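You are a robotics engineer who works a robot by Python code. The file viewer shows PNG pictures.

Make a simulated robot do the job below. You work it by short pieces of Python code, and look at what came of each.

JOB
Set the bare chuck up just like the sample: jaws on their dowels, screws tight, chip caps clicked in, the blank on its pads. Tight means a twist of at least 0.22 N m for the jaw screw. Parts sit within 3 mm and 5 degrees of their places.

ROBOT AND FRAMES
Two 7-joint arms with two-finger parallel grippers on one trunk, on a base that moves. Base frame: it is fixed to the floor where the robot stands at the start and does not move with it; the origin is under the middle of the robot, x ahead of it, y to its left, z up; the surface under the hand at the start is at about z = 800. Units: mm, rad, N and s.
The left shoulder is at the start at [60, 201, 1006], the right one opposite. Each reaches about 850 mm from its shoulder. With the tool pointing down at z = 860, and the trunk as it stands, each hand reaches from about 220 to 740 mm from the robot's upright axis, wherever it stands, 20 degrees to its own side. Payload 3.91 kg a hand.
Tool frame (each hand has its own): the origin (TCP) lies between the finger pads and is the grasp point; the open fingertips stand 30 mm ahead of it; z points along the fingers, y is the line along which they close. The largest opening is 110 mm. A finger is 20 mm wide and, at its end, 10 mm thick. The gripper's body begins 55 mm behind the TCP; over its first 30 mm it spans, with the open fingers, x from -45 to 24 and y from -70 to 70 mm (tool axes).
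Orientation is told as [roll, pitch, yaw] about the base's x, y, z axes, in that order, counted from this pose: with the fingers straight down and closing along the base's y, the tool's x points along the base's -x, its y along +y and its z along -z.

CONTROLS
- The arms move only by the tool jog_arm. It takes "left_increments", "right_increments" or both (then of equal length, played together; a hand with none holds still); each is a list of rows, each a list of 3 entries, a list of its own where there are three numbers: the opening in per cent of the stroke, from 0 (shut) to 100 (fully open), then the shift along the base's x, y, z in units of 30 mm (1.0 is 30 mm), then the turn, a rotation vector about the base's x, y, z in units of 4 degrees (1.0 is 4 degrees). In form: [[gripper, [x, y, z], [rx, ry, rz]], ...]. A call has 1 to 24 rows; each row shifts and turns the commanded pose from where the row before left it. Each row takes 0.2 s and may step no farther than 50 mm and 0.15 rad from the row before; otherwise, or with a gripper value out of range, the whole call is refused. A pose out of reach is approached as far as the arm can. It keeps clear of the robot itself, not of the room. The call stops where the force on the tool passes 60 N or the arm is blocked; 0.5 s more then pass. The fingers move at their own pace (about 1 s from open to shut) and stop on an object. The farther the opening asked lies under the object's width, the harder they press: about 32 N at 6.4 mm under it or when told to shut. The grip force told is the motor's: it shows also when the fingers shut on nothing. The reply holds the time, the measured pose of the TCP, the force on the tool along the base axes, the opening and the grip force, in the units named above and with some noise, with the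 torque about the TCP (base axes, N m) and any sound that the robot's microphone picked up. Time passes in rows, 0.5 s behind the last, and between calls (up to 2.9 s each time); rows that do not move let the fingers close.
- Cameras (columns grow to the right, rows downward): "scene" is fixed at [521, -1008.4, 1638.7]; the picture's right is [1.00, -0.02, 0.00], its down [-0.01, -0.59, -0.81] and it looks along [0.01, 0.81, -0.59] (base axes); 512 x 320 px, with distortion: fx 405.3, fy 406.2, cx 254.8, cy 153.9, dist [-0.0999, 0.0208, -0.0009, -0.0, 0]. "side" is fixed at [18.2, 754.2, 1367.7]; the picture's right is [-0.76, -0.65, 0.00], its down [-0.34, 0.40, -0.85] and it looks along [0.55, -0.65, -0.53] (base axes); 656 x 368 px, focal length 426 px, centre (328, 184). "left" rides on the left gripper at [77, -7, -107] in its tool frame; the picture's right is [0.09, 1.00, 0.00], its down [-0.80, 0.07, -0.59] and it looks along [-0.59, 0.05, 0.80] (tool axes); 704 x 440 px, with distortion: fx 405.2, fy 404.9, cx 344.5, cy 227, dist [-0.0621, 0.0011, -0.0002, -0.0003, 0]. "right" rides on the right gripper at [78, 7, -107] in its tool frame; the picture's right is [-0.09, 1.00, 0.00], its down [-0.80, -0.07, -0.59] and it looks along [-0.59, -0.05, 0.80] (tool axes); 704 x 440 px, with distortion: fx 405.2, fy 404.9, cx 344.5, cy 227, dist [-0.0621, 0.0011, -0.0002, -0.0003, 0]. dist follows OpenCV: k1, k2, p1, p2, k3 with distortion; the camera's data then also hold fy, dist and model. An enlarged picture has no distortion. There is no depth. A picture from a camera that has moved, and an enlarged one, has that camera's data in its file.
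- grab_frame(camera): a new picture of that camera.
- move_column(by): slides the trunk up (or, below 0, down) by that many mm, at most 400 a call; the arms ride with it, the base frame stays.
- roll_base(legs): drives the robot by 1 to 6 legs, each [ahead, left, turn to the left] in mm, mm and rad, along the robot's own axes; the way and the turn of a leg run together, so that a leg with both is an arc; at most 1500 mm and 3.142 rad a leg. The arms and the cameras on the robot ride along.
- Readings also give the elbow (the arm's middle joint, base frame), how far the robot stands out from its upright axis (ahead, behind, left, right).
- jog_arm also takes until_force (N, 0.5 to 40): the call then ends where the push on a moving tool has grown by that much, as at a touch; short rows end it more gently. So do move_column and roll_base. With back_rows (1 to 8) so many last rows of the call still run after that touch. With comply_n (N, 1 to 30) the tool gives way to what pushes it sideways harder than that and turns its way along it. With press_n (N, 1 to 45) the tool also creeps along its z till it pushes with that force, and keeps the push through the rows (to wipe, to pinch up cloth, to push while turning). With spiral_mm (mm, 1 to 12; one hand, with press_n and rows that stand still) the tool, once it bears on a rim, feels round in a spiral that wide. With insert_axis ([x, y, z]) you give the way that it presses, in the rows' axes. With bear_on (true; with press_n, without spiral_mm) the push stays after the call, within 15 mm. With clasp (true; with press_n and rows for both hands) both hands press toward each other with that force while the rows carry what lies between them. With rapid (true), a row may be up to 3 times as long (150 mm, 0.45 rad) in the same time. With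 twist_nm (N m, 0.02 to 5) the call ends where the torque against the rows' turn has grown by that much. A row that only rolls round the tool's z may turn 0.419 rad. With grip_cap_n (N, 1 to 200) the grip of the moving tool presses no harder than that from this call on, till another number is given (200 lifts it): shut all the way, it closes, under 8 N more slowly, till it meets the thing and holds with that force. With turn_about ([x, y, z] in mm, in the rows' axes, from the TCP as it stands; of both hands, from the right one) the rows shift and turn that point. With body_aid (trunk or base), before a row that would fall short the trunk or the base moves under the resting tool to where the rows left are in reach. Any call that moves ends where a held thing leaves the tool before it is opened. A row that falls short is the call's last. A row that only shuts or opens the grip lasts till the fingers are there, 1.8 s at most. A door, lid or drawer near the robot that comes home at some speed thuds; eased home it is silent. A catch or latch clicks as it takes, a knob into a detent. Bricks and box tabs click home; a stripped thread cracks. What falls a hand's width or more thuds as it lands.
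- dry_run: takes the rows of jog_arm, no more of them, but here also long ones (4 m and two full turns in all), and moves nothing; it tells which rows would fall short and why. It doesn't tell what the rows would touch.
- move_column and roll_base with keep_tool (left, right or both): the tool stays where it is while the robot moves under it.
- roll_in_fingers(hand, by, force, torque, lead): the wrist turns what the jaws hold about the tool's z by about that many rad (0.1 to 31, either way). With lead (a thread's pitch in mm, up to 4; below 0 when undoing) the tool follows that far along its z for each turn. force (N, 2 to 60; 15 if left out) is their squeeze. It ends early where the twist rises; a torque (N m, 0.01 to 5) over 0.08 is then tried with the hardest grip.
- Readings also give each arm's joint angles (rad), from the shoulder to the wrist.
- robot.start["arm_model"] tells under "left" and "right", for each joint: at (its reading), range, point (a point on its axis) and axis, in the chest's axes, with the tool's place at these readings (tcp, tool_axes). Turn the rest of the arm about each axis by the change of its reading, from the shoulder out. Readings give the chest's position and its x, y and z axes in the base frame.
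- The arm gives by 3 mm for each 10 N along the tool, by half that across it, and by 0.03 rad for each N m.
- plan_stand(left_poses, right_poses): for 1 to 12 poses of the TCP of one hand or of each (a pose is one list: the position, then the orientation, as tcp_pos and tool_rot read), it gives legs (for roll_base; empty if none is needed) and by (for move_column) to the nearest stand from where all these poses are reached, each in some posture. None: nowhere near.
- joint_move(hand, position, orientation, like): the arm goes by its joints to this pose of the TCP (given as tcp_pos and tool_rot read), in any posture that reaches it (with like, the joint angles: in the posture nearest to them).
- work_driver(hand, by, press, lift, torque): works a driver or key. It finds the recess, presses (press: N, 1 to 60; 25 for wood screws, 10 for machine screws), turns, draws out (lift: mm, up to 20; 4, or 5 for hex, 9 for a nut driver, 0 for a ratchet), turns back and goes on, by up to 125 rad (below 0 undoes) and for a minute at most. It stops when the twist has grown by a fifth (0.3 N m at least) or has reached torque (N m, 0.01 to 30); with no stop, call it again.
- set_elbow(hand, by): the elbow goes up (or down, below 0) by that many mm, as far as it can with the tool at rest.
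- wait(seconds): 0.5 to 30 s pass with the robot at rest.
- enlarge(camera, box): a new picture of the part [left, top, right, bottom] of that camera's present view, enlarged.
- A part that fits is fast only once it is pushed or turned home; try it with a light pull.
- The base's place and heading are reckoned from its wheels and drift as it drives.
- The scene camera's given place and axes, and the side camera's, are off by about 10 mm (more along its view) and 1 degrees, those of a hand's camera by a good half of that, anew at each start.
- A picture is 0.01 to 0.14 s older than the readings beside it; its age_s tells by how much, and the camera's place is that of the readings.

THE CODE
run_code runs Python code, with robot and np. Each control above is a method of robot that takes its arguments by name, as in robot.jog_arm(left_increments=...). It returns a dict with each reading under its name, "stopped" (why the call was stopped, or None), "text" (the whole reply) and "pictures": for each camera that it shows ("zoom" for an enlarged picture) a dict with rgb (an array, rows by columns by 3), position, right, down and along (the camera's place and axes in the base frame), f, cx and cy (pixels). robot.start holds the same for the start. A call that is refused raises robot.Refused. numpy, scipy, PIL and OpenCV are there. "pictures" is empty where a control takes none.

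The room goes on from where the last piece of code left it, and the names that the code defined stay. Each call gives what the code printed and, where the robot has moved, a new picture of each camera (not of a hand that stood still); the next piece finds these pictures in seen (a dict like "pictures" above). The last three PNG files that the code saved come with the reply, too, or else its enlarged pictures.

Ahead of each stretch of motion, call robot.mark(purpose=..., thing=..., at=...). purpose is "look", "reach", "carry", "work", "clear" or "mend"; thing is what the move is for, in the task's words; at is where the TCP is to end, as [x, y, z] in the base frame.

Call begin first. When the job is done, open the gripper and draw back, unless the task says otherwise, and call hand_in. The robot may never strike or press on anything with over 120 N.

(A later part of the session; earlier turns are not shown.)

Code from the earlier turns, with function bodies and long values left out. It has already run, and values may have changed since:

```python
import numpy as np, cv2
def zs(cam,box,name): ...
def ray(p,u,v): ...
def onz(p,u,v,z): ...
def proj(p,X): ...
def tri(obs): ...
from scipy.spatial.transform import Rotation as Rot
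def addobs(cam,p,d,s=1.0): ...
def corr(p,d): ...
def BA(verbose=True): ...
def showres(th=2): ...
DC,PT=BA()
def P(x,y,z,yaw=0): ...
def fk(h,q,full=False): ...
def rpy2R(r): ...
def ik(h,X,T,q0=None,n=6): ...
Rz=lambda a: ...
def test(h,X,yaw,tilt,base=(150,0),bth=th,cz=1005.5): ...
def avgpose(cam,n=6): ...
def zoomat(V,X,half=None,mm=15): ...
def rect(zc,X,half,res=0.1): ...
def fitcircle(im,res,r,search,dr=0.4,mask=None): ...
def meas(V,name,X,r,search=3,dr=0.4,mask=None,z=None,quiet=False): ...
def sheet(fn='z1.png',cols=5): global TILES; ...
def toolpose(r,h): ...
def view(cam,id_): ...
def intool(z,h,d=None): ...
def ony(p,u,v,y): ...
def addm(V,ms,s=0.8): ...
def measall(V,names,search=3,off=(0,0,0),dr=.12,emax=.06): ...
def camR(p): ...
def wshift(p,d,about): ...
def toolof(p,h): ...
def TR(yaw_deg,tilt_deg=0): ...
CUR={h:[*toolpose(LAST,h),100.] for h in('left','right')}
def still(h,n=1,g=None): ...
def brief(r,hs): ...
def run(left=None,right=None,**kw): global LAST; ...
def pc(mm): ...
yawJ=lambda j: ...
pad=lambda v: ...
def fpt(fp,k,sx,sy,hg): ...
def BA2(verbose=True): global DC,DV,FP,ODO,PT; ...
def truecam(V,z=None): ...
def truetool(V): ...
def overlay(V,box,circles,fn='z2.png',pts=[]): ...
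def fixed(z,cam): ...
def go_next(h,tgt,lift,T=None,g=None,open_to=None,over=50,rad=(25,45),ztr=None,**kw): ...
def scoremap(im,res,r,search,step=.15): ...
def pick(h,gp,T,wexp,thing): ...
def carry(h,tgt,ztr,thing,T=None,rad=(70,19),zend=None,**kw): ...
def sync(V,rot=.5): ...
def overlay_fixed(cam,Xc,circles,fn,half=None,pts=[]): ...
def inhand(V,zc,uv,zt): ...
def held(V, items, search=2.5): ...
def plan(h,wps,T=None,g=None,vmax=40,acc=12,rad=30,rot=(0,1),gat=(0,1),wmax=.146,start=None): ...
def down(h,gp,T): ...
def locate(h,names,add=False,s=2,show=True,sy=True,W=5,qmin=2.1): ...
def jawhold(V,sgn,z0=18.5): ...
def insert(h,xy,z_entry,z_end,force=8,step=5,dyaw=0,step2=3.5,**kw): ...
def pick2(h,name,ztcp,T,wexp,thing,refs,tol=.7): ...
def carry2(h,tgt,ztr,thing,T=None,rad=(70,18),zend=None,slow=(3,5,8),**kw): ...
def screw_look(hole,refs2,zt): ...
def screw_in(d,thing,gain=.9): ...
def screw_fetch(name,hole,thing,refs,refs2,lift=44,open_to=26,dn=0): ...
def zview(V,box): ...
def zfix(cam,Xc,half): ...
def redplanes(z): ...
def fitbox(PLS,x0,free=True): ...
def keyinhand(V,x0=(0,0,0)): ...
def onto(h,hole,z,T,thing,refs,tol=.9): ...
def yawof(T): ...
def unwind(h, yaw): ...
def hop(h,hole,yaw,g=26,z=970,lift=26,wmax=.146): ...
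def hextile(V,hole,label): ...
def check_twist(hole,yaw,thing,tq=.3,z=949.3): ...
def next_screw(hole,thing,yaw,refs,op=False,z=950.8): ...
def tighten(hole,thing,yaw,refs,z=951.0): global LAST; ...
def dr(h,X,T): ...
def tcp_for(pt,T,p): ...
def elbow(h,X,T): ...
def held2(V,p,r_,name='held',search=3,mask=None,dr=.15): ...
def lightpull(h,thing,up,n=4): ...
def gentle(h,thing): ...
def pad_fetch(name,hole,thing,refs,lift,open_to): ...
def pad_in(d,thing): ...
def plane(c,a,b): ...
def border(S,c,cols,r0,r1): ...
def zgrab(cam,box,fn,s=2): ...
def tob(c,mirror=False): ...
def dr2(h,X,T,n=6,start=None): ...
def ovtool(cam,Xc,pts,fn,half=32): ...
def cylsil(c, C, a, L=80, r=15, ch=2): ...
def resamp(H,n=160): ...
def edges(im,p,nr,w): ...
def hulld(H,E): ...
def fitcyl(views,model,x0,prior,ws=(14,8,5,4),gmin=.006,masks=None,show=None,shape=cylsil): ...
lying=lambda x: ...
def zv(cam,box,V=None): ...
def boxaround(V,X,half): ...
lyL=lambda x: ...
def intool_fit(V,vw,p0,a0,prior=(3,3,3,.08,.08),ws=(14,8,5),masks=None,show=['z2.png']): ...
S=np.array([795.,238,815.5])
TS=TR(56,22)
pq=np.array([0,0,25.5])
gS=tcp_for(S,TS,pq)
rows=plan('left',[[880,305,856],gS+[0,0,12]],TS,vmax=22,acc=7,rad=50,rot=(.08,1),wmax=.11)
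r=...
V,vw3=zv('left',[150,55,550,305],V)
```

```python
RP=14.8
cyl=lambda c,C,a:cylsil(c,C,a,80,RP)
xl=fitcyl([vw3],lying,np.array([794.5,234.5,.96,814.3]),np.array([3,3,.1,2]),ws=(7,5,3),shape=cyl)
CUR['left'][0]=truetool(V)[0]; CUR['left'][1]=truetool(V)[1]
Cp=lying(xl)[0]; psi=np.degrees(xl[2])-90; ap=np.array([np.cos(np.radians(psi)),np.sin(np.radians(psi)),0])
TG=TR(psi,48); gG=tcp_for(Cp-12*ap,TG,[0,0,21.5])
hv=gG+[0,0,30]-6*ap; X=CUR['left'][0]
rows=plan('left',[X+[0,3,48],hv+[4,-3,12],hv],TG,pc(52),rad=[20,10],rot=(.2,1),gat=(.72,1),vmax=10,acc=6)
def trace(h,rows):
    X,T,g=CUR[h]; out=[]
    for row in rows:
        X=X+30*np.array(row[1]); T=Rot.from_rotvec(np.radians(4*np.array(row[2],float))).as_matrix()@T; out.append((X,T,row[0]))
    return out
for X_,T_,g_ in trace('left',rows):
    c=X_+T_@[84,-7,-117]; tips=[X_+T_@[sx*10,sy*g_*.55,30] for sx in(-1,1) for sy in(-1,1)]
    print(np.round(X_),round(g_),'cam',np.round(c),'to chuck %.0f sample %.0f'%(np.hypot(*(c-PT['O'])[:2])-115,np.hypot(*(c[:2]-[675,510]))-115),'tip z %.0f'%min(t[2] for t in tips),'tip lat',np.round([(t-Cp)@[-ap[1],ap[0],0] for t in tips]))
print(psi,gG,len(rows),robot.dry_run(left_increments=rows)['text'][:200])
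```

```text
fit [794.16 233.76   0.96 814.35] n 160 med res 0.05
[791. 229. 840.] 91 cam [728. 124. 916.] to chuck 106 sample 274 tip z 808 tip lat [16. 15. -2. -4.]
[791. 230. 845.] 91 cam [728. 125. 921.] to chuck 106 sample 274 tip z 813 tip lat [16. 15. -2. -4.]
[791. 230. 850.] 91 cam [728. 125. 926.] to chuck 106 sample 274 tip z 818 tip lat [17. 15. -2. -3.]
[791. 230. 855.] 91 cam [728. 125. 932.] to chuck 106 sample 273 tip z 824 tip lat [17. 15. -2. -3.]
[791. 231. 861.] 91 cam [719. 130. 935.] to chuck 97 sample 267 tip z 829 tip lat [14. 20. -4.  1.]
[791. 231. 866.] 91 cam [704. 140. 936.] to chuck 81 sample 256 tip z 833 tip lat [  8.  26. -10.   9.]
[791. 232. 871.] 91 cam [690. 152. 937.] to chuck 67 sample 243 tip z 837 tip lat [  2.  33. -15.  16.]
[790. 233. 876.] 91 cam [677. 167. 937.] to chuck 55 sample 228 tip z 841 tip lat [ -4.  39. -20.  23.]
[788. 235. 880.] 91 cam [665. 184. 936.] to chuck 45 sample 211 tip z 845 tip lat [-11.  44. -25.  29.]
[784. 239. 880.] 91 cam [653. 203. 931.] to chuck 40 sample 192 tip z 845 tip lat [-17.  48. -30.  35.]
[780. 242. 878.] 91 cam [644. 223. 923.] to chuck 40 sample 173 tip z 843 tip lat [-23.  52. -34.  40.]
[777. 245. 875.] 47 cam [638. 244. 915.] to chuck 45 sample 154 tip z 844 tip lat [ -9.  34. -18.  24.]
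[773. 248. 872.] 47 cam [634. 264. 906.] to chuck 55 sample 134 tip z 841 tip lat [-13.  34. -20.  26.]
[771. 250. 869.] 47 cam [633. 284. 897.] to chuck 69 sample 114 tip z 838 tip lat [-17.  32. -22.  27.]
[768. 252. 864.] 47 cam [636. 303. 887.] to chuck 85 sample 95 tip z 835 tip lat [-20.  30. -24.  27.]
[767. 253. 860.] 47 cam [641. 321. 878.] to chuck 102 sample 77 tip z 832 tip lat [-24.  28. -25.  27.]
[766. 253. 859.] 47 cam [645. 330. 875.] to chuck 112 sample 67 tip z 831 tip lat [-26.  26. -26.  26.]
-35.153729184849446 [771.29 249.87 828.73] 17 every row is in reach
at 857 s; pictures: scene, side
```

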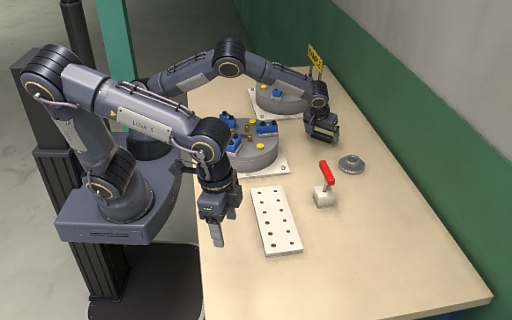

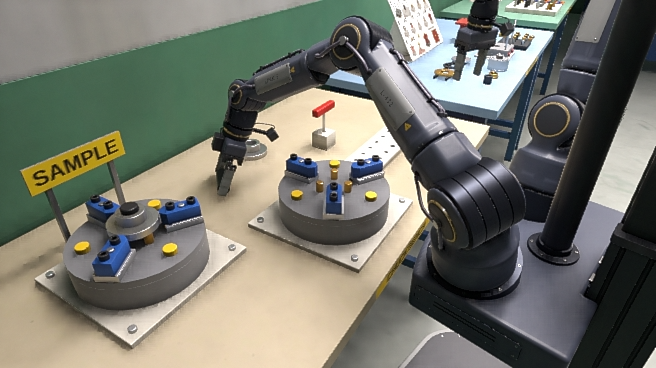

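```python
robot.mark(purpose='mend',thing='centre pin',at=np.round(gG).tolist())
r=run(left=rows+still('left',1,pc(52))); print(r['left_joint angles'],r['left_elbow'])
V=view('left','Lw7'); V,vw4=zv('left',boxaround(V,Cp,95),V)
xl2=fitcyl([vw4],lying,xl,np.array([3,3,.05,2]),ws=(16,10,6,4),shape=cyl,show=['z2.png']); print(truetool(V)[0])
```

```text
left [767.0, 252.1, 857.3] [-0.015, -0.836, -0.603] F [-0.5, -0.1, -0.4] M [-0.01, -0.01, 0.0] w 52.6 0.2 | cmd [766.38 253.32 858.73]
   time_s: 861.6 ; left joints allow a turn about the tool's z of: [2.793, -4.887] ; stops so far: 1 | stopped: None | chest z 1006.9
[0.759, 0.883, 0.7, 1.513, -0.396, 0.302, -0.775] [390.1, 441.0, 1146.4]
fit [794.17 232.1    0.96 815.48] n 160 med res 0.48
[767.7  253.38 857.7 ]
at 862 s; pictures: scene, left, side, z2.png
```

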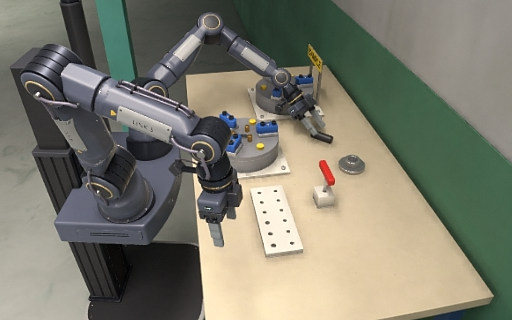

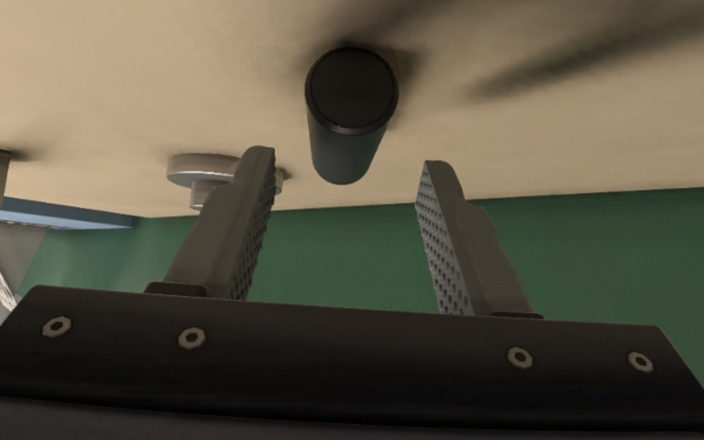

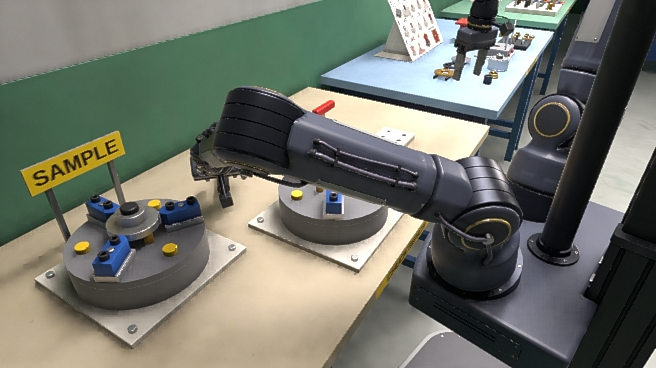

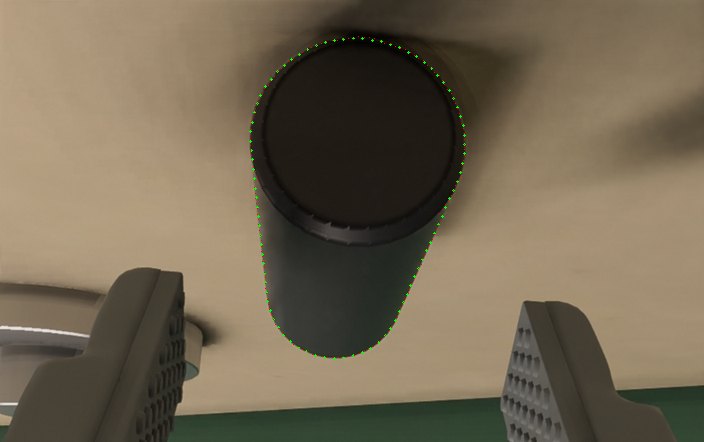

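```python
Cp=lying(xl2)[0]; CUR['left'][0],Tt=truetool(V); psi=np.degrees(xl2[2])-90; TG=TR(psi,48); ap=np.array([np.cos(np.radians(psi)),np.sin(np.radians(psi)),0])
gG=tcp_for(Cp-12*ap,TG,[0,0,21.5])+[0,0,.3]
r=run(left=plan('left',[gG+[0,0,12],gG],TG,vmax=5,acc=4,rad=6),until_force=5)
V=view('left','Lw8'); V,vw4=zv('left',boxaround(V,Cp-20*ap,95),V)
pq,pa=intool_fit(V,vw4,truetool(V)[1].T@(Cp-truetool(V)[0]),truetool(V)[1].T@ap,prior=(3,3,3,.03,.03)); print('grip point',pq-12*pa)
```

```text
left [769.9, 247.2, 828.7] [-0.013, -0.833, -0.603] F [0.8, -1.2, 0.2] M [0.01, 0.02, 0.03] w 52.6 0.1 | cmd [771.27 248.18 830.17]
   time_s: 863.5 ; left joints allow a turn about the tool's z of: [2.793, -5.061] ; stops so far: 1 | stopped: None | chest z 1006.9
fit [-8.68  1.83 31.31  0.    0.  ] n 160 med res 0.07
in tool [-8.68  1.83 31.31] [-0.67  0.    0.74] world [795.3  231.23 815.12] [ 0.82 -0.57  0.  ]
grip point [-0.6   1.82 22.44]
at 864 s; pictures: scene, left, side, z2.png
```

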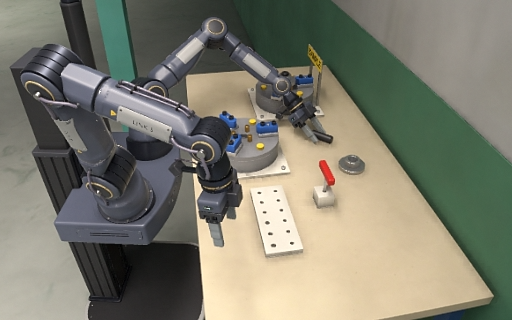

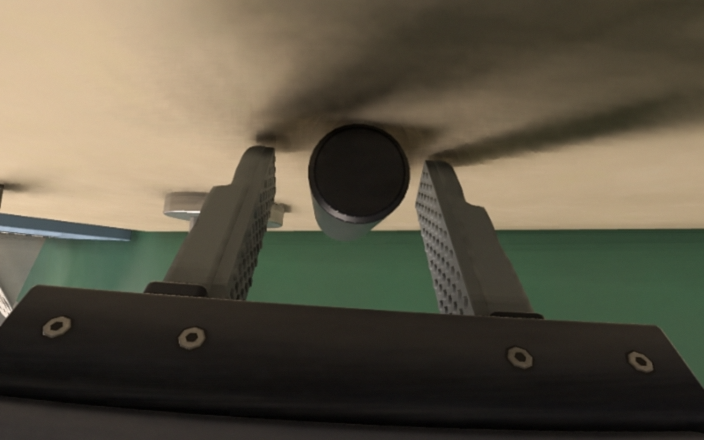

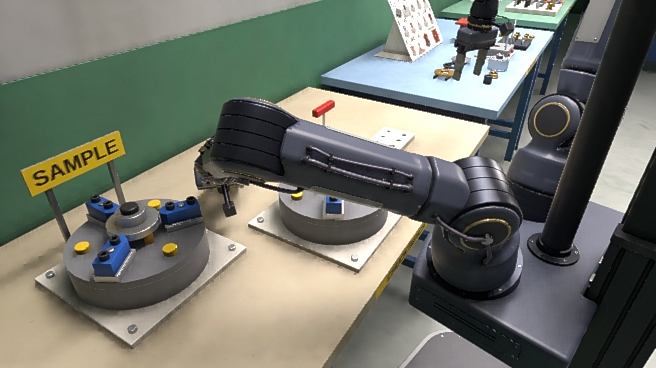

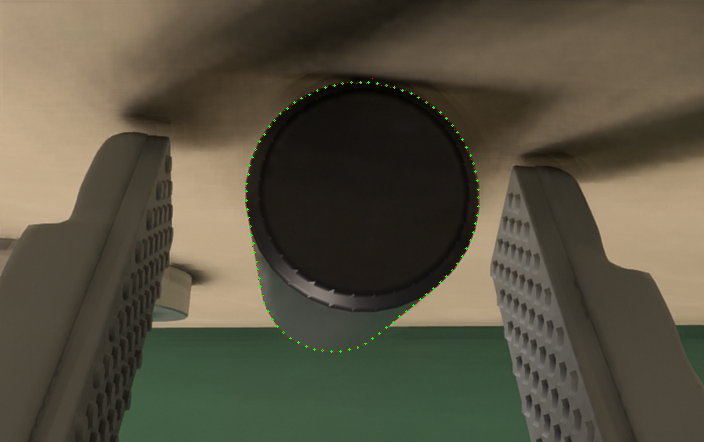

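```python
e=TG@[0,1.6,0]+[0,0,-.5]
r=run(left=[[pc(52),(e/30).tolist(),[0,0,0]]]+still('left',2,0))
assert 27<r['left_gripper_width']<31
r=run(left=[[0,[0,0,d_/30],[0,0,0]] for d_ in (2,4,6,5,2)]+still('left',3,0))
def intool_fit(V,vw,p0,a0,prior=(3,3,3,.08,.08),ws=(14,8,5),masks=None,show=['z2.png']):
    X,Tt=truetool(V); a0=np.array(a0,float); a0/=np.linalg.norm(a0); e1=np.cross(a0,[0,1,0]); e1/=np.linalg.norm(e1); e2=np.cross(a0,e1)
    ax=lambda x:(a0+x[3]*e1+x[4]*e2)/np.linalg.norm(a0+x[3]*e1+x[4]*e2)
    x=fitcyl([vw],lambda x:(X+Tt@x[:3],Tt@ax(x)),np.r_[p0,0,0],np.array(prior),ws=ws,masks=masks,show=show,shape=cyl)
    print('in tool',x[:3],np.round(ax(x),4).tolist(),'world',X+Tt@x[:3],np.round(Tt@ax(x),4).tolist()); return x[:3],ax(x)
V=view('left','Lw9'); V,vw5=zv('left',[200,90,504,280],V)
pq1,pa1=intool_fit(V,vw5,pq*[1,0,1]-pa*1.2,pa,ws=(14,8,5,3))
```

```text
left [769.9, 249.4, 830.2] [-0.016, -0.834, -0.603] F [0.19, 0.02, -0.45] M [-0.07, -0.05, 0.02] w 29.3 32.6 | cmd [772.19 249.49 829.67]
   time_s: 864.8 ; left joints allow a turn about the tool's z of: [2.793, -5.061] ; stops so far: 1 | stopped: None | chest z 1006.9
left [769.8, 249.5, 848.0] [-0.01, -0.829, -0.606] F [0.07, -0.11, -4.25] M [0.09, 0.11, -0.01] w 29.3 32.3 | cmd [772.19 249.49 848.67]
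   time_s: 866.5 ; left joints allow a turn about the tool's z of: [2.793, -4.887] ; stops so far: 1 | stopped: None | chest z 1006.9
fit [-8.64 -0.11 30.14  0.   -0.  ] n 160 med res 0.44
in tool [-8.64 -0.11 30.14] [-0.6734, 0.0028, 0.7393] world [792.26 233.18 834.64] [0.82, -0.5723, -0.0023]
at 867 s; pictures: scene, left, side, z2.png
```

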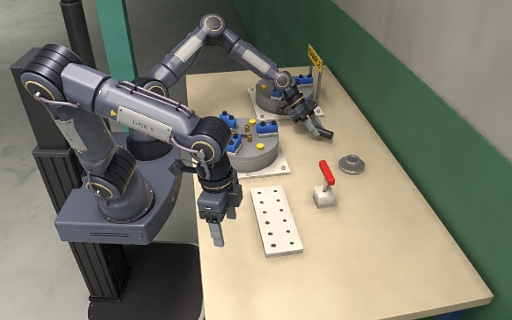

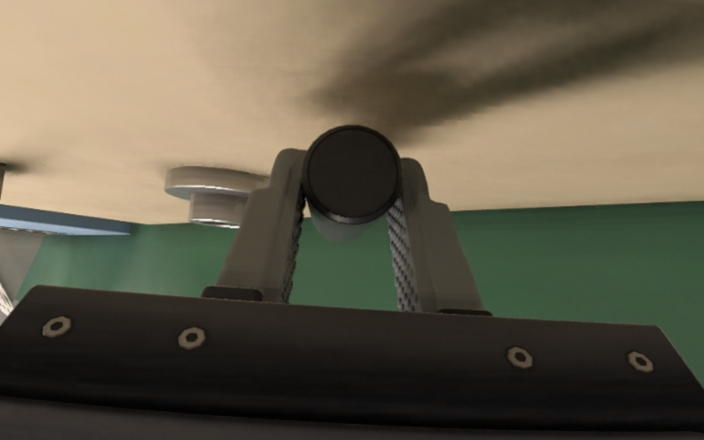

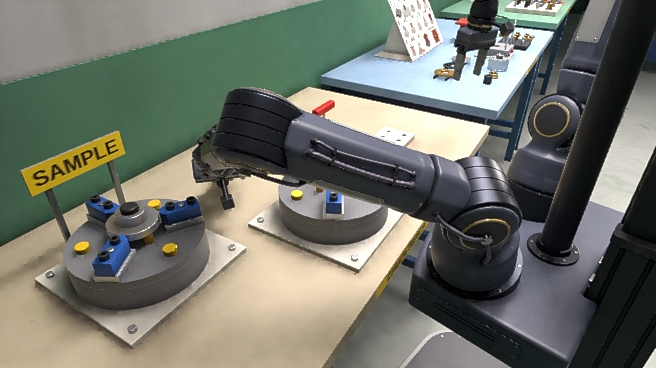

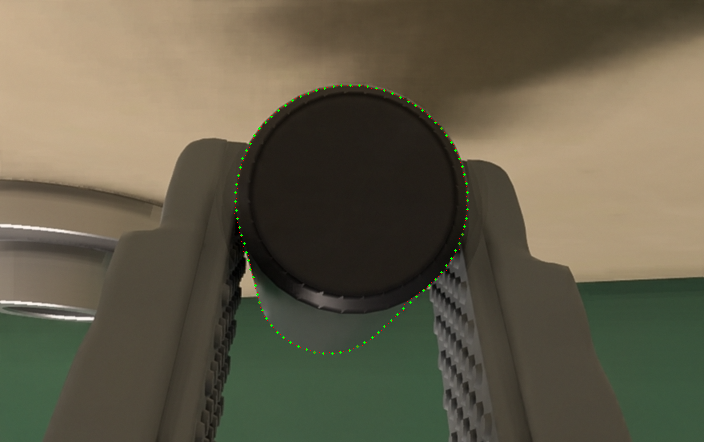

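```python
def upright(yaw,a):
    T=TR(yaw,-np.degrees(np.arctan2(-a[0],a[2]))); w=T@a; ax=np.cross(w,[0,0,-1.]); return Rot.from_rotvec(ax).as_matrix()@T
CUR['left'][0],Tt=truetool(V)
X=CUR['left'][0]
for yaw in (-8,):
    TI=upright(yaw,pa1); hP=tcp_for(np.r_[PT['O'][:2],906],TI,pq1+40*pa1); print(hP)
    rows=plan('left',[[735,235,1012],np.r_[hP[:2],1012],hP],TI,vmax=24,acc=8,rad=[75,25],rot=(.03,.86),wmax=.11)
    print(len(rows),robot.dry_run(left_increments=rows+[[0,[0,0,-1.6],[0,0,0]]][:24-len(rows)])['text'][:400])
    for X_,T_,g_ in trace('left',rows):
        b=X_+T_@(pq1+40*pa1); c=X_+T_@[84,-7,-117]; print(np.round(X_),'bottom',np.round(b),'r %.0f'%np.hypot(*(b-PT['O'])[:2]),'cam',np.round(c),'wrist',np.round(X_-205*T_[:,2]))
```

```text
[522.13 147.71 974.1 ]
23 every row is in reach
[769. 249. 853.] bottom [824. 210. 839.] r 322 cam [647. 326. 868.] wrist [644. 337. 990.]
[766. 248. 863.] bottom [822. 209. 850.] r 319 cam [645. 325. 879.] wrist [ 642.  336. 1000.]
[763. 247. 880.] bottom [818. 209. 863.] r 316 cam [642. 321. 904.] wrist [ 645.  330. 1026.]
[759. 245. 900.] bottom [813. 209. 876.] r 310 cam [639. 315. 938.] wrist [ 653.  319. 1059.]
[754. 243. 919.] bottom [807. 210. 889.] r 305 cam [637. 309. 972.] wrist [ 664.  309. 1091.]
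[750. 241. 939.] bottom [800. 210. 902.] r 298 cam [ 638.  302. 1006.] wrist [ 676.  298. 1121.]
[745. 239. 958.] bottom [792. 211. 915.] r 290 cam [ 638.  294. 1038.] wrist [ 687.  287. 1149.]
[736. 236. 976.] bottom [779. 210. 928.] r 277 cam [ 636.  285. 1068.] wrist [ 696.  275. 1173.]
[724. 231. 991.] bottom [763. 208. 938.] r 261 cam [ 632.  274. 1094.] wrist [ 703.  261. 1193.]
[ 708.  224. 1003.] bottom [742. 205. 945.] r 240 cam [ 627.  261. 1115.] wrist [ 706.  247. 1206.]
[ 691.  217. 1009.] bottom [719. 200. 948.] r 217 cam [ 620.  247. 1131.] wrist [ 708.  232. 1213.]
[ 672.  209. 1012.] bottom [695. 196. 947.] r 192 cam [ 613.  233. 1141.] wrist [ 709.  217. 1213.]
[ 654.  202. 1012.] bottom [670. 191. 945.] r 167 cam [ 607.  219. 1147.] wrist [ 710.  203. 1209.]
[ 635.  194. 1012.] bottom [645. 186. 944.] r 142 cam [ 601.  205. 1152.] wrist [ 711.  190. 1203.]
[ 616.  186. 1012.] bottom [620. 182. 943.] r 116 cam [ 596.  192. 1155.] wrist [ 710.  177. 1194.]
[ 598.  179. 1012.] bottom [594. 177. 943.] r 90 cam [ 591.  178. 1156.] wrist [ 709.  165. 1183.]
[ 579.  171. 1012.] bottom [569. 171. 943.] r 64 cam [ 587.  165. 1156.] wrist [ 707.  154. 1171.]
[ 560.  163. 1012.] bottom [546. 165. 944.] r 41 cam [ 576.  154. 1155.] wrist [ 697.  145. 1164.]
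[ 542.  156. 1012.] bottom [528. 157. 944.] r 21 cam [ 557.  147. 1155.] wrist [ 678.  137. 1163.]
[ 526.  149. 1003.] bottom [512. 151. 935.] r 4 cam [ 541.  140. 1146.] wrist [ 662.  130. 1154.]
[522. 148. 987.] bottom [508. 149. 919.] r 0 cam [ 538.  139. 1130.] wrist [ 659.  129. 1138.]
[522. 148. 977.] bottom [508. 149. 909.] r 0 cam [ 538.  139. 1120.] wrist [ 659.  129. 1129.]
[522. 148. 974.] bottom [508. 149. 906.] r 0 cam [ 538.  139. 1117.] wrist [ 659.  129. 1126.]
at 867 s; pictures: scene, side
```

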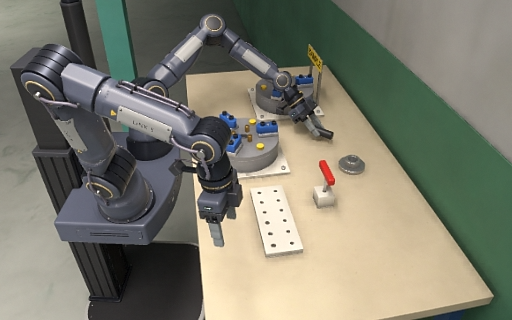

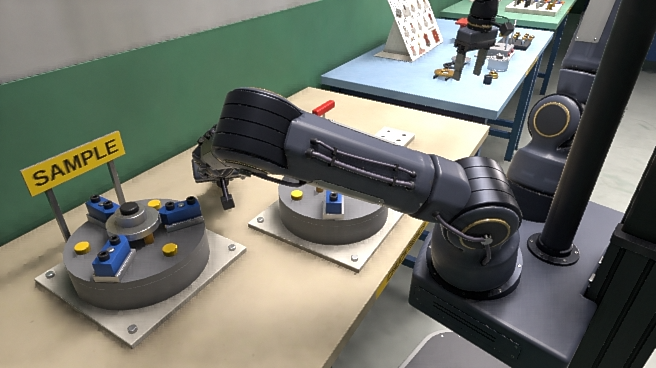

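```python
robot.mark(purpose='carry',thing='centre pin',at=[522,148,928])
r=run(left=rows+still('left',1,0)); print(r['left_joint angles'],r['left_elbow'])
REFS=['kCa','kCb','kCc','hAi','hBi','hCi','hAo','hBo','hCo','pPa','pPb','pPc']
if not r['stopped']:
    V=locate('left',REFS,show=True,sy=False); VH=V
    V,vw6=zv('left',[200,90,504,280],V)
    pq2,pa2=intool_fit(V,vw6,pq1,pa1,ws=(8,5,3))
```

```text
left [522.8, 146.5, 973.3] [-0.003, 0.743, -0.136] F [-0.1, 1.0, -4.1] M [-0.06, -0.06, -0.03] w 29.3 32.3 | cmd [522.13 147.71 974.1 ]
   time_s: 872.2 ; left joints allow a turn about the tool's z of: [3.665, -3.665] ; stops so far: 1 | stopped: None | chest z 1006.2
[-0.173, 0.705, 0.04, 1.429, -0.19, 1.827, 0.291] [407.2, 252.8, 1263.1]
L119 dv [ 1.15 -0.84  1.22] [-0.25  0.34 -0.51] res,q {'kCa': (0.9, 3.3), 'kCc': (0.6, 3.4), 'hBi': (1.3, 2.6), 'hCi': (1.9, 2.5), 'hBo': (0.5, 3.3), 'hCo': (1.2, 3.4), 'pPa': (7.2, 2.1)} bad ['pPb', 'pPc']
fit [-8.34 -0.2  29.54  0.    0.  ] n 160 med res 0.47
in tool [-8.34 -0.2  29.54] [-0.675, -0.0003, 0.7378] world [510.88 148.51 946.43] [-0.0021, -0.0011, -1.0]
at 872 s; pictures: scene, left, side, z1.png, z2.png
```

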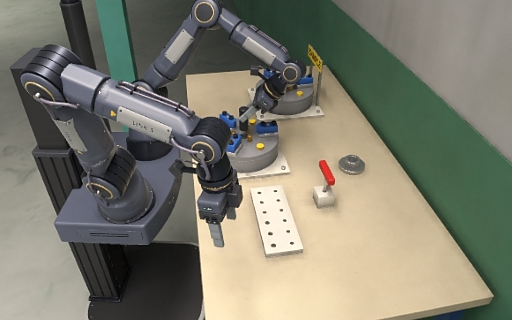

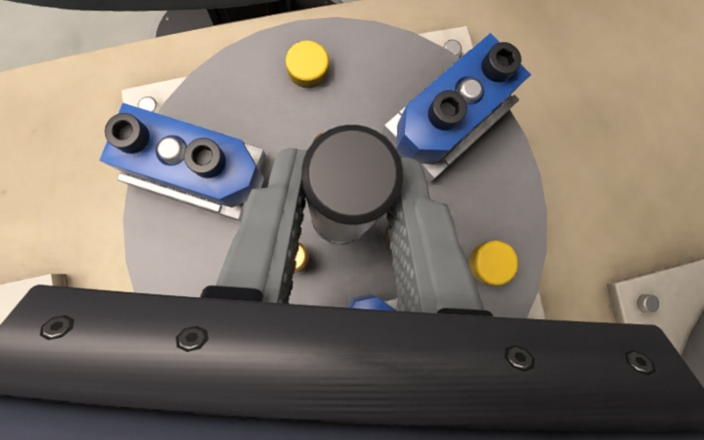

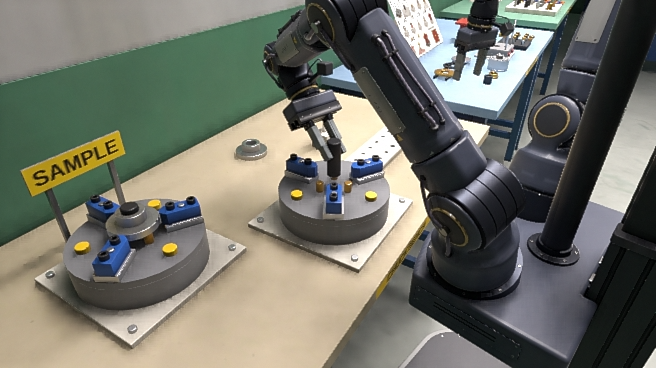

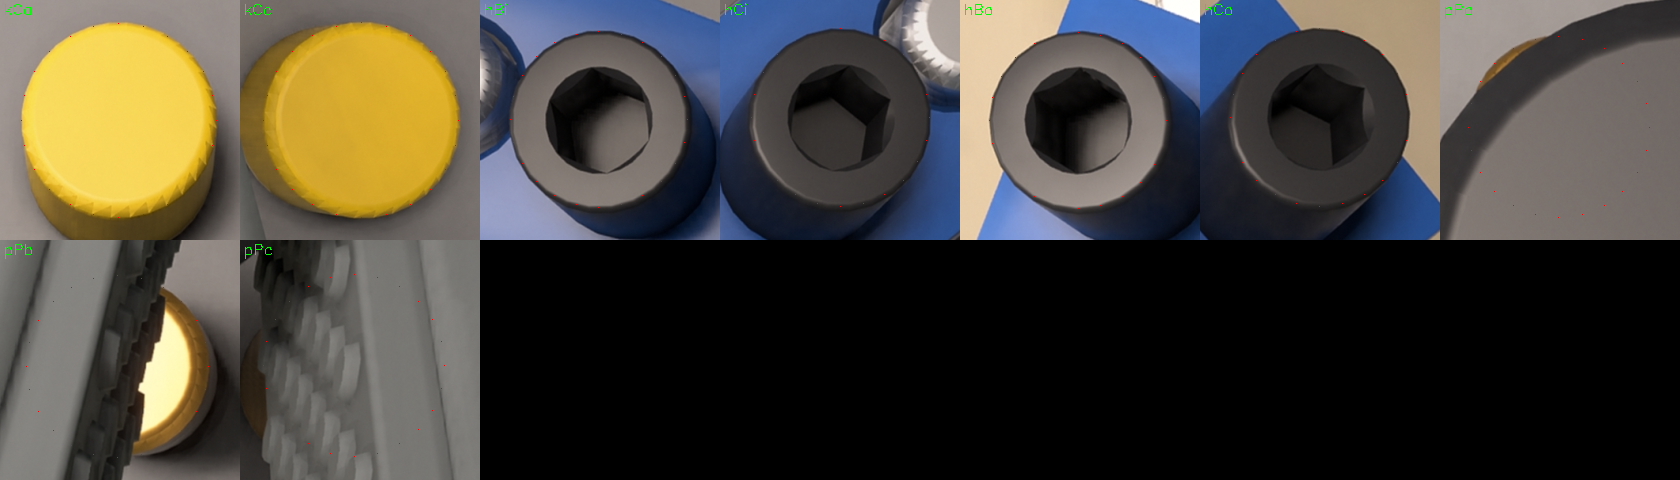

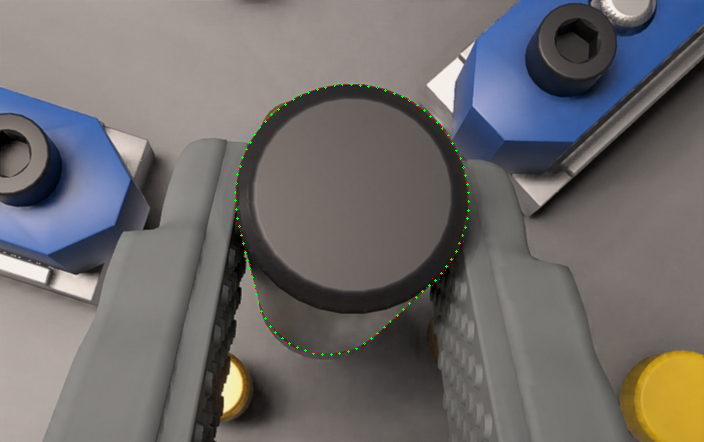

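```python
REF6=['kCa','kCc','hBi','hCi','hBo','hCo']
V=locate('left',REF6,show=False,sy=False); X,Tt=truetool(V); CUR['left'][0]=X
b=X+Tt@(pq2+40*pa2); e=np.r_[PT['O'][:2],881]-b; print(b,e)
r=run(left=plan('left',[X+e*[1,1,.5],X+e],None,vmax=8,acc=5,rad=5))
V=locate('left',REF6,show=False,sy=False); X,Tt=truetool(V); CUR['left'][0]=X
b=X+Tt@(pq2+40*pa2); print('bottom',b,b[:2]-PT['O'][:2],Tt@pa2)
```

```text
L121 dv [ 1.2  -0.84  1.24] [-0.24  0.26 -0.48] res,q {'kCa': (1.5, 3.3), 'kCc': (0.7, 3.4), 'hBi': (0.8, 2.6), 'hCi': (1.3, 2.5), 'hBo': (0.6, 3.3), 'hCo': (0.8, 3.4)} bad []
[510.86 148.46 906.44] [ -2.53   1.   -25.44]
left [522.1, 147.3, 948.3] [-0.003, 0.743, -0.136] F [0.3, -0.2, -4.4] M [-0.03, -0.06, 0.02] w 29.3 31.7 | cmd [522.16 147.9  948.4 ]
   time_s: 873.5 ; left joints allow a turn about the tool's z of: [3.84, -3.665] ; stops so far: 1 | stopped: None | chest z 1006.2
L122 dv [ 0.52 -0.19 -1.  ] [-0.17 -0.   -0.37] res,q {'kCa': (0.6, 3.4), 'kCc': (0.4, 3.5), 'hBi': (0.2, 2.6), 'hCi': (0.9, 2.7), 'hBo': (0.8, 3.2), 'hCo': (0.3, 3.4)} bad []
bottom [508.73 150.08 880.79] [0.4  0.62] [-0. -0. -1.]
at 873 s; pictures: scene, left, side, 1339_zoom.png, 1340_zoom.png, 1341_zoom.png
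```

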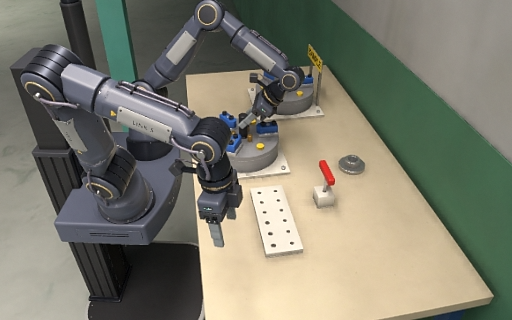

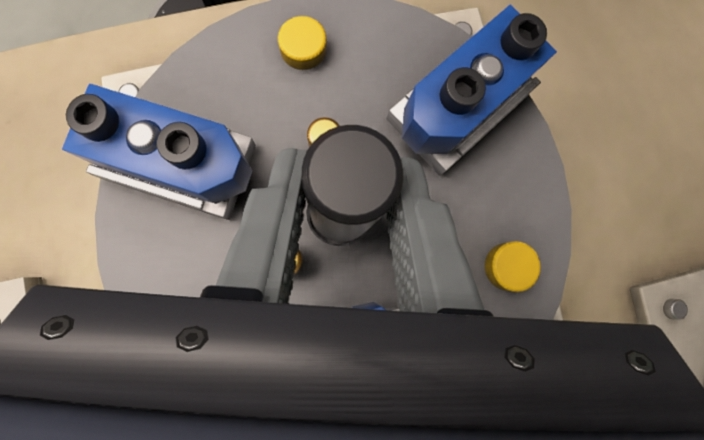

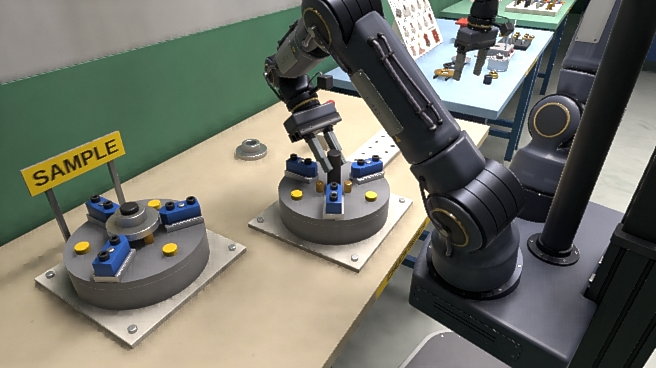

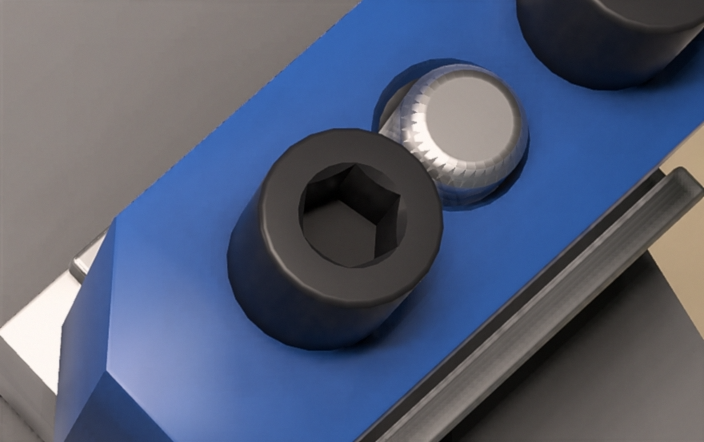

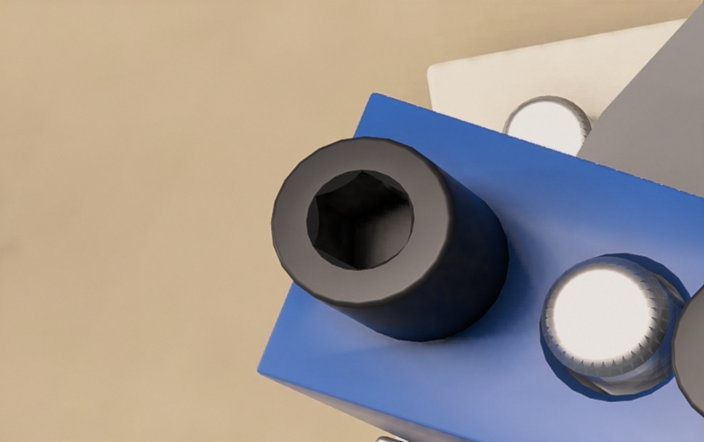

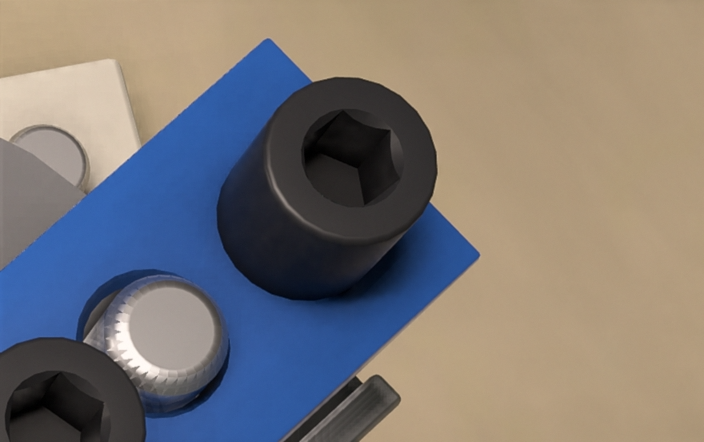

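```python
e=(PT['O'][:2]-b[:2])*.8
rows=[[0,[e[0]/30,e[1]/30,-2.5/30],[0,0,0]]]+[[0,[0,0,-2.5/30],[0,0,0]]]*10
r=run(left=rows,until_force=9)
V=locate('left',REF6,show=False,sy=False); X,Tt=truetool(V); CUR['left'][0]=X
V,vw6=zv('left',[200,90,504,280],V)
pq3,pa3=intool_fit(V,vw6,pq2,pa2,ws=(8,5,3)); print('top',X+Tt@(pq3-40*pa3))
```

```text
left [520.7, 147.9, 930.1] [0.0, 0.741, -0.134] F [0.9, 0.1, -1.2] M [0.04, -0.1, -0.02] w 29.3 32.0 | cmd [520.7 147.9 930.1]
   time_s: 876.0 ; left joints allow a turn about the tool's z of: [3.84, -3.665] ; stops so far: 1 ; stopped in row 10 (left hand): the force on the tool changed by as much as was asked; the commanded pose now lies on the row's line, as far along as the tool got | stopped: stopped in row 10 (left hand): the force on the tool changed by as much as was asked; the commanded pose now lies on the row's line, as far along as the tool got | chest z 1006.1
L123 dv [ 0.87  0.59 -1.08] [0.01 0.23 0.44] res,q {'kCa': (0.8, 2.5), 'kCc': (1.5, 3.6), 'hBi': (1.3, 2.5), 'hCi': (0.5, 2.8), 'hBo': (0.6, 3.2)} bad []
fit [-8.12 -0.15 29.31 -0.01 -0.  ] n 160 med res 0.46
in tool [-8.13 -0.15 29.31] [-0.6716, 0.0021, 0.7409] world [508.58 149.27 903.29] [-0.004, 0.0028, -1.0]
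top [508.74 149.16 943.29]
at 876 s; pictures: scene, left, side, z2.png
```

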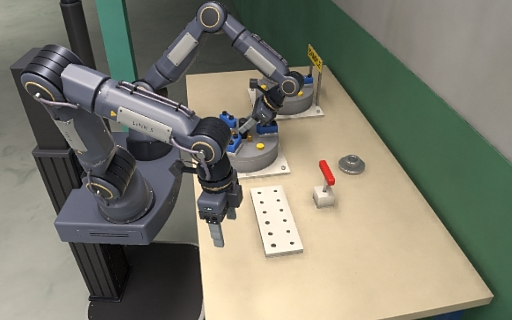

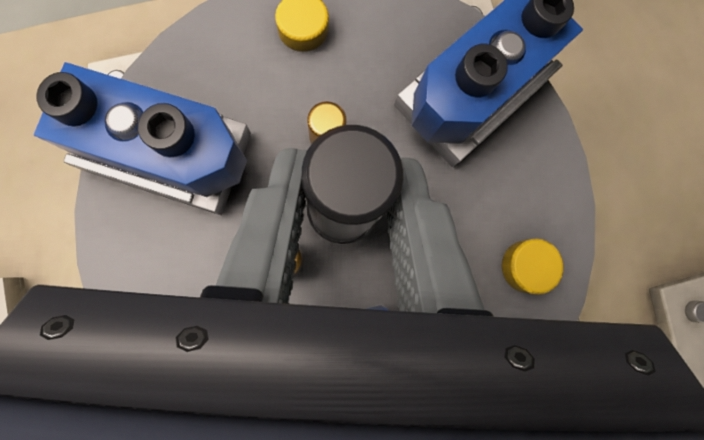

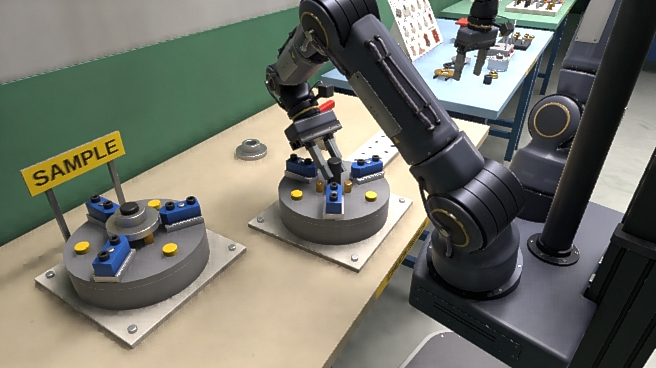

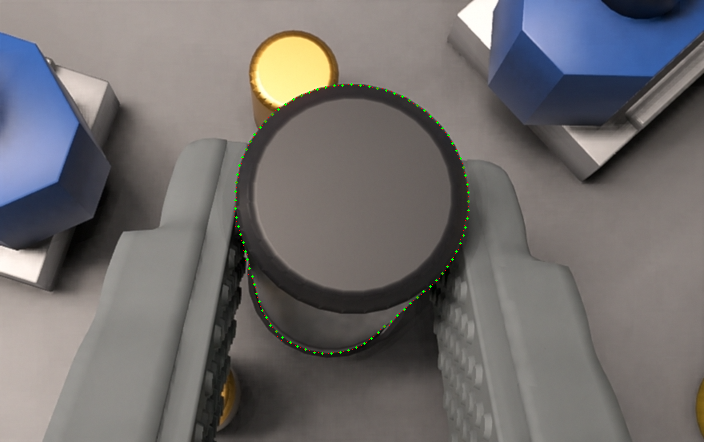

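```python
TB=TR(-10,18); pB=np.array([2.0,0,30.])
gB=tcp_for(np.r_[PT['BL'][:2],817.3],TB,pB); print(gB, 'lowest corner',(gB+TB@[10,0,30])[2])
X=CUR['left'][0]
rows=still('left',1,pc(42))+plan('left',[X+[6,0,75],np.r_[gB[:2]-[55,-10],975],gB+[-4,1,45]],TB,pc(72),rad=[30,70],rot=(.12,1),gat=(.2,1),start=[X,CUR['left'][1],pc(42)])
print(len(rows),robot.dry_run(left_increments=rows+[[60,[.13,0,-1.5],[0,0,0]]])['text'][:300])
for X_,T_,g_ in trace('left',rows): print(np.round(X_),'tip',np.round(X_+T_@[0,0,30]),'cam',np.round(X_+T_@[84,-7,-117]))
robot.mark(purpose='clear',thing='centre pin',at=np.round(gB+[-4,1,45]).tolist())
r=run(left=rows+still('left',1,pc(72))); print(r['left_joint angles'],r['left_elbow'])
V=locate('left',['BL'],show=False,sy=False); VB=V; B=PT['BL']
overlay(VB,[200,0,480,175],[(B,16.33,(255,0,0)),(B-[0,0,.8],24.7,(0,255,0)),(np.r_[B[:2],813.5],24.7,(0,255,0)),(np.r_[B[:2],813],43,(255,255,0))],'z1.png')
OS=np.array([675.,510,0])
overlay_fixed('side',np.r_[PT['O'][:2],905],[(np.r_[PT['O'][:2],939],15,(255,0,0)),(np.r_[PT['O'][:2],941],13,(0,255,0))],'z2.png')
print({k:np.round(v,1) for k,v in PT.items() if k[0] in 'sS'})
```

```text
[863.04  73.88 846.45] lowest corner 814.8278640450004
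16 left hand would fall short: row 13 (row 13: joint 4 at its end (1 is at the shoulder); short by 14.0 mm and 0.035 rad; another posture of the arm reaches the last pose; with body_aid the robot looks for a place from which the rows are in reach)
[522. 148. 930.] tip [502. 150. 908.] cam [ 538.  139. 1073.]
[523. 148. 937.] tip [503. 150. 915.] cam [ 538.  139. 1080.]
[524. 148. 955.] tip [504. 150. 933.] cam [ 540.  139. 1098.]
[527. 147. 984.] tip [507. 150. 962.] cam [ 543.  139. 1127.]
[ 555.  141. 1002.] tip [537. 144. 979.] cam [ 564.  134. 1146.]
[592. 133. 998.] tip [575. 135. 974.] cam [ 587.  127. 1142.]
[628. 125. 995.] tip [614. 127. 968.] cam [ 609.  121. 1137.]
[665. 117. 991.] tip [653. 118. 963.] cam [ 633.  115. 1131.]
[701. 108. 987.] tip [692. 109. 958.] cam [ 656.  109. 1124.]
[737. 100. 983.] tip [731. 101. 953.] cam [ 680.  103. 1115.]
[773.  92. 975.] tip [770.  92. 945.] cam [ 703.   97. 1101.]
[806.  85. 958.] tip [805.  85. 928.] cam [ 725.   92. 1077.]
[833.  80. 932.] tip [835.  79. 902.] cam [ 740.   89. 1043.]
[848.  77. 910.] tip [853.  76. 880.] cam [ 746.   88. 1011.]
[856.  75. 896.] tip [864.  74. 867.] cam [745.  88. 987.]
[859.  75. 891.] tip [868.  73. 863.] cam [744.  88. 977.]
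left [858.8, 75.8, 890.2] [-0.002, -0.309, -0.171] F [0.0, -0.4, 0.0] M [0.02, -0.04, 0.03] w 72.4 0.0 | cmd [859.04  74.88 891.45]
   time_s: 880.1 ; left joints allow a turn about the tool's z of: [3.142, -2.967] ; stops so far: 1 | stopped: None | chest z 1006.6
[-0.185, 1.23, 0.012, 0.569, -0.403, 1.112, 0.145] [501.0, 176.8, 1135.2]
L125 dv [-1.    0.25 -0.85] [0.02 0.06 0.  ] res,q {'BL': (0.6, 4.1)} bad []
{'S1': array([607. , -62.8, 849.7]), 'S2': array([ 613.4, -104.2,  849.7]), 'S3': array([ 619.8, -145.6,  849.7]), 'S4': array([ 626.1, -187. ,  849.7]), 'S5': array([ 632.4, -228.1,  849.7]), 'S6': array([ 638.9, -269.9,  849.7])}
at 880 s; pictures: scene, left, side, z1.png, z2.png
```

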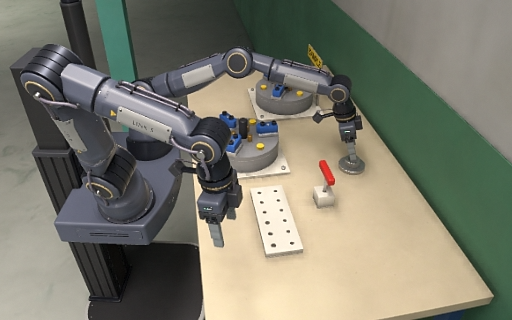

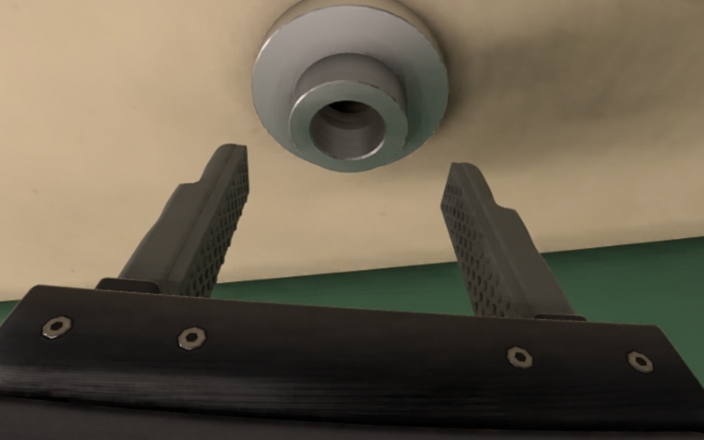

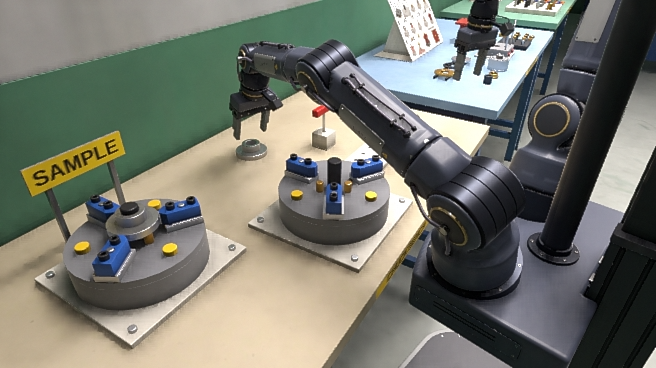

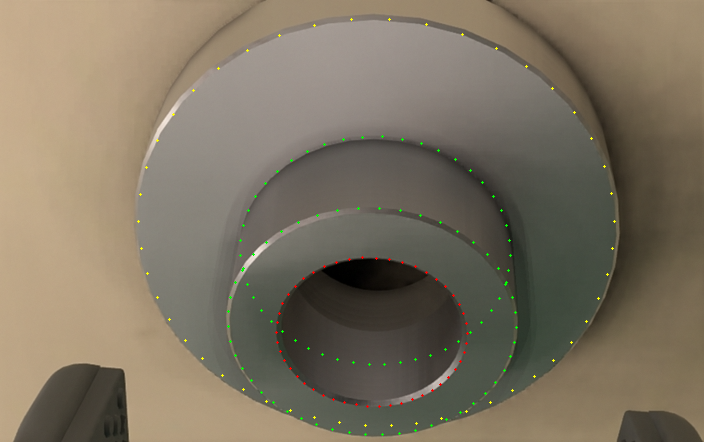

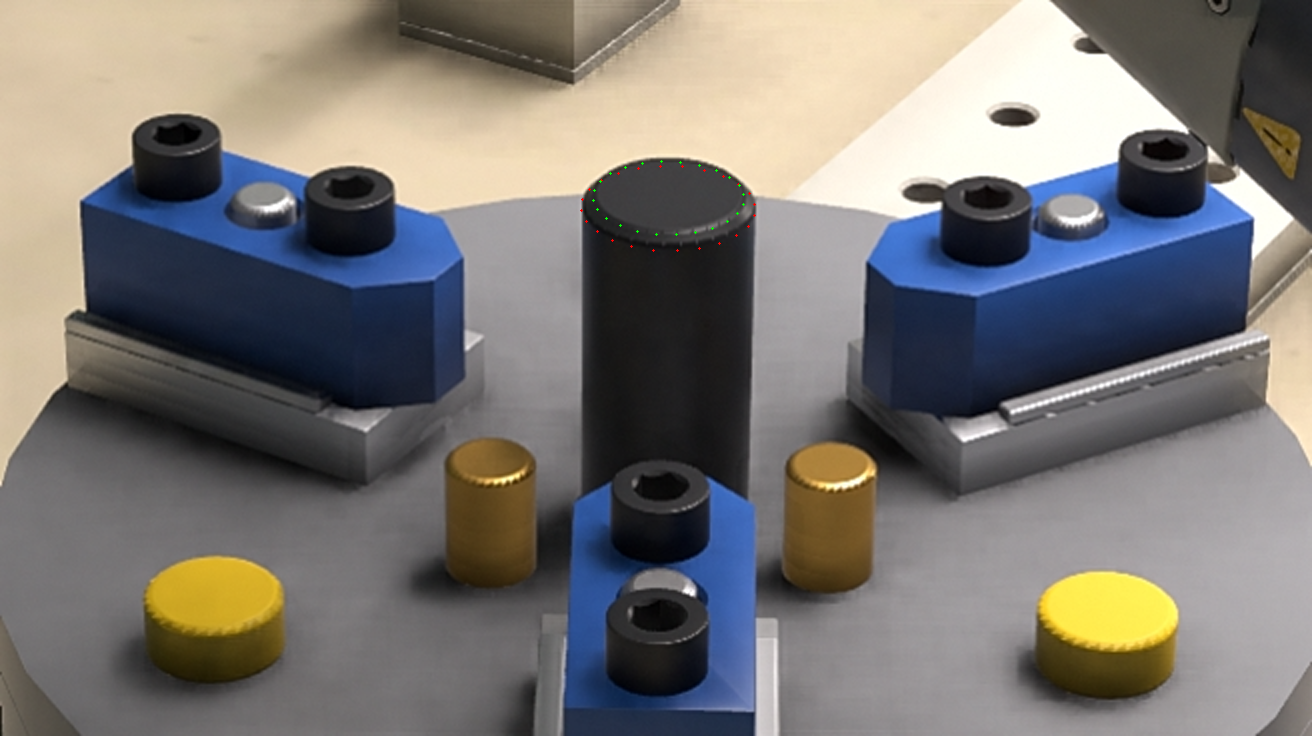

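```python
CUR['left'][0]=truetool(VB)[0]
robot.mark(purpose='reach',thing='blank',at=np.round(gB).tolist())
r=run(left=plan('left',[gB+[0,0,20],gB],TB,vmax=8,acc=5,rad=8),until_force=6)
V=locate('left',['BL'],show=False,sy=False); X,Tt=truetool(V); print(X,'hub top in tool',Tt.T@(B-X),'wanted',TB.T@(B-gB))
overlay(V,[180,70,520,282],[(B,16.33,(255,0,0)),(B-[0,0,.8],24.7,(0,255,0)),(np.r_[B[:2],813.5],24.7,(0,255,0)),(np.r_[B[:2],813],43.3,(255,255,0))],'z1.png')
```

```text
left [862.0, 73.4, 845.4] [-0.002, -0.31, -0.17] F [0.1, 0.4, 0.2] M [0.01, -0.03, -0.04] w 72.4 0.2 | cmd [863.04  73.88 846.45]
   time_s: 882.5 ; left joints allow a turn about the tool's z of: [3.142, -2.967] ; stops so far: 1 | stopped: None | chest z 1006.6
L126 dv [ 0.04  0.46 -0.01] [ 0.01 -0.    0.  ] res,q {'BL': (0.2, 3.7)} bad []
[862.2   73.3  845.95] hub top in tool [-4.03  0.7  13.93] wanted [-3.14 -0.   14.18]
at 882 s; pictures: scene, left, side, z1.png
```

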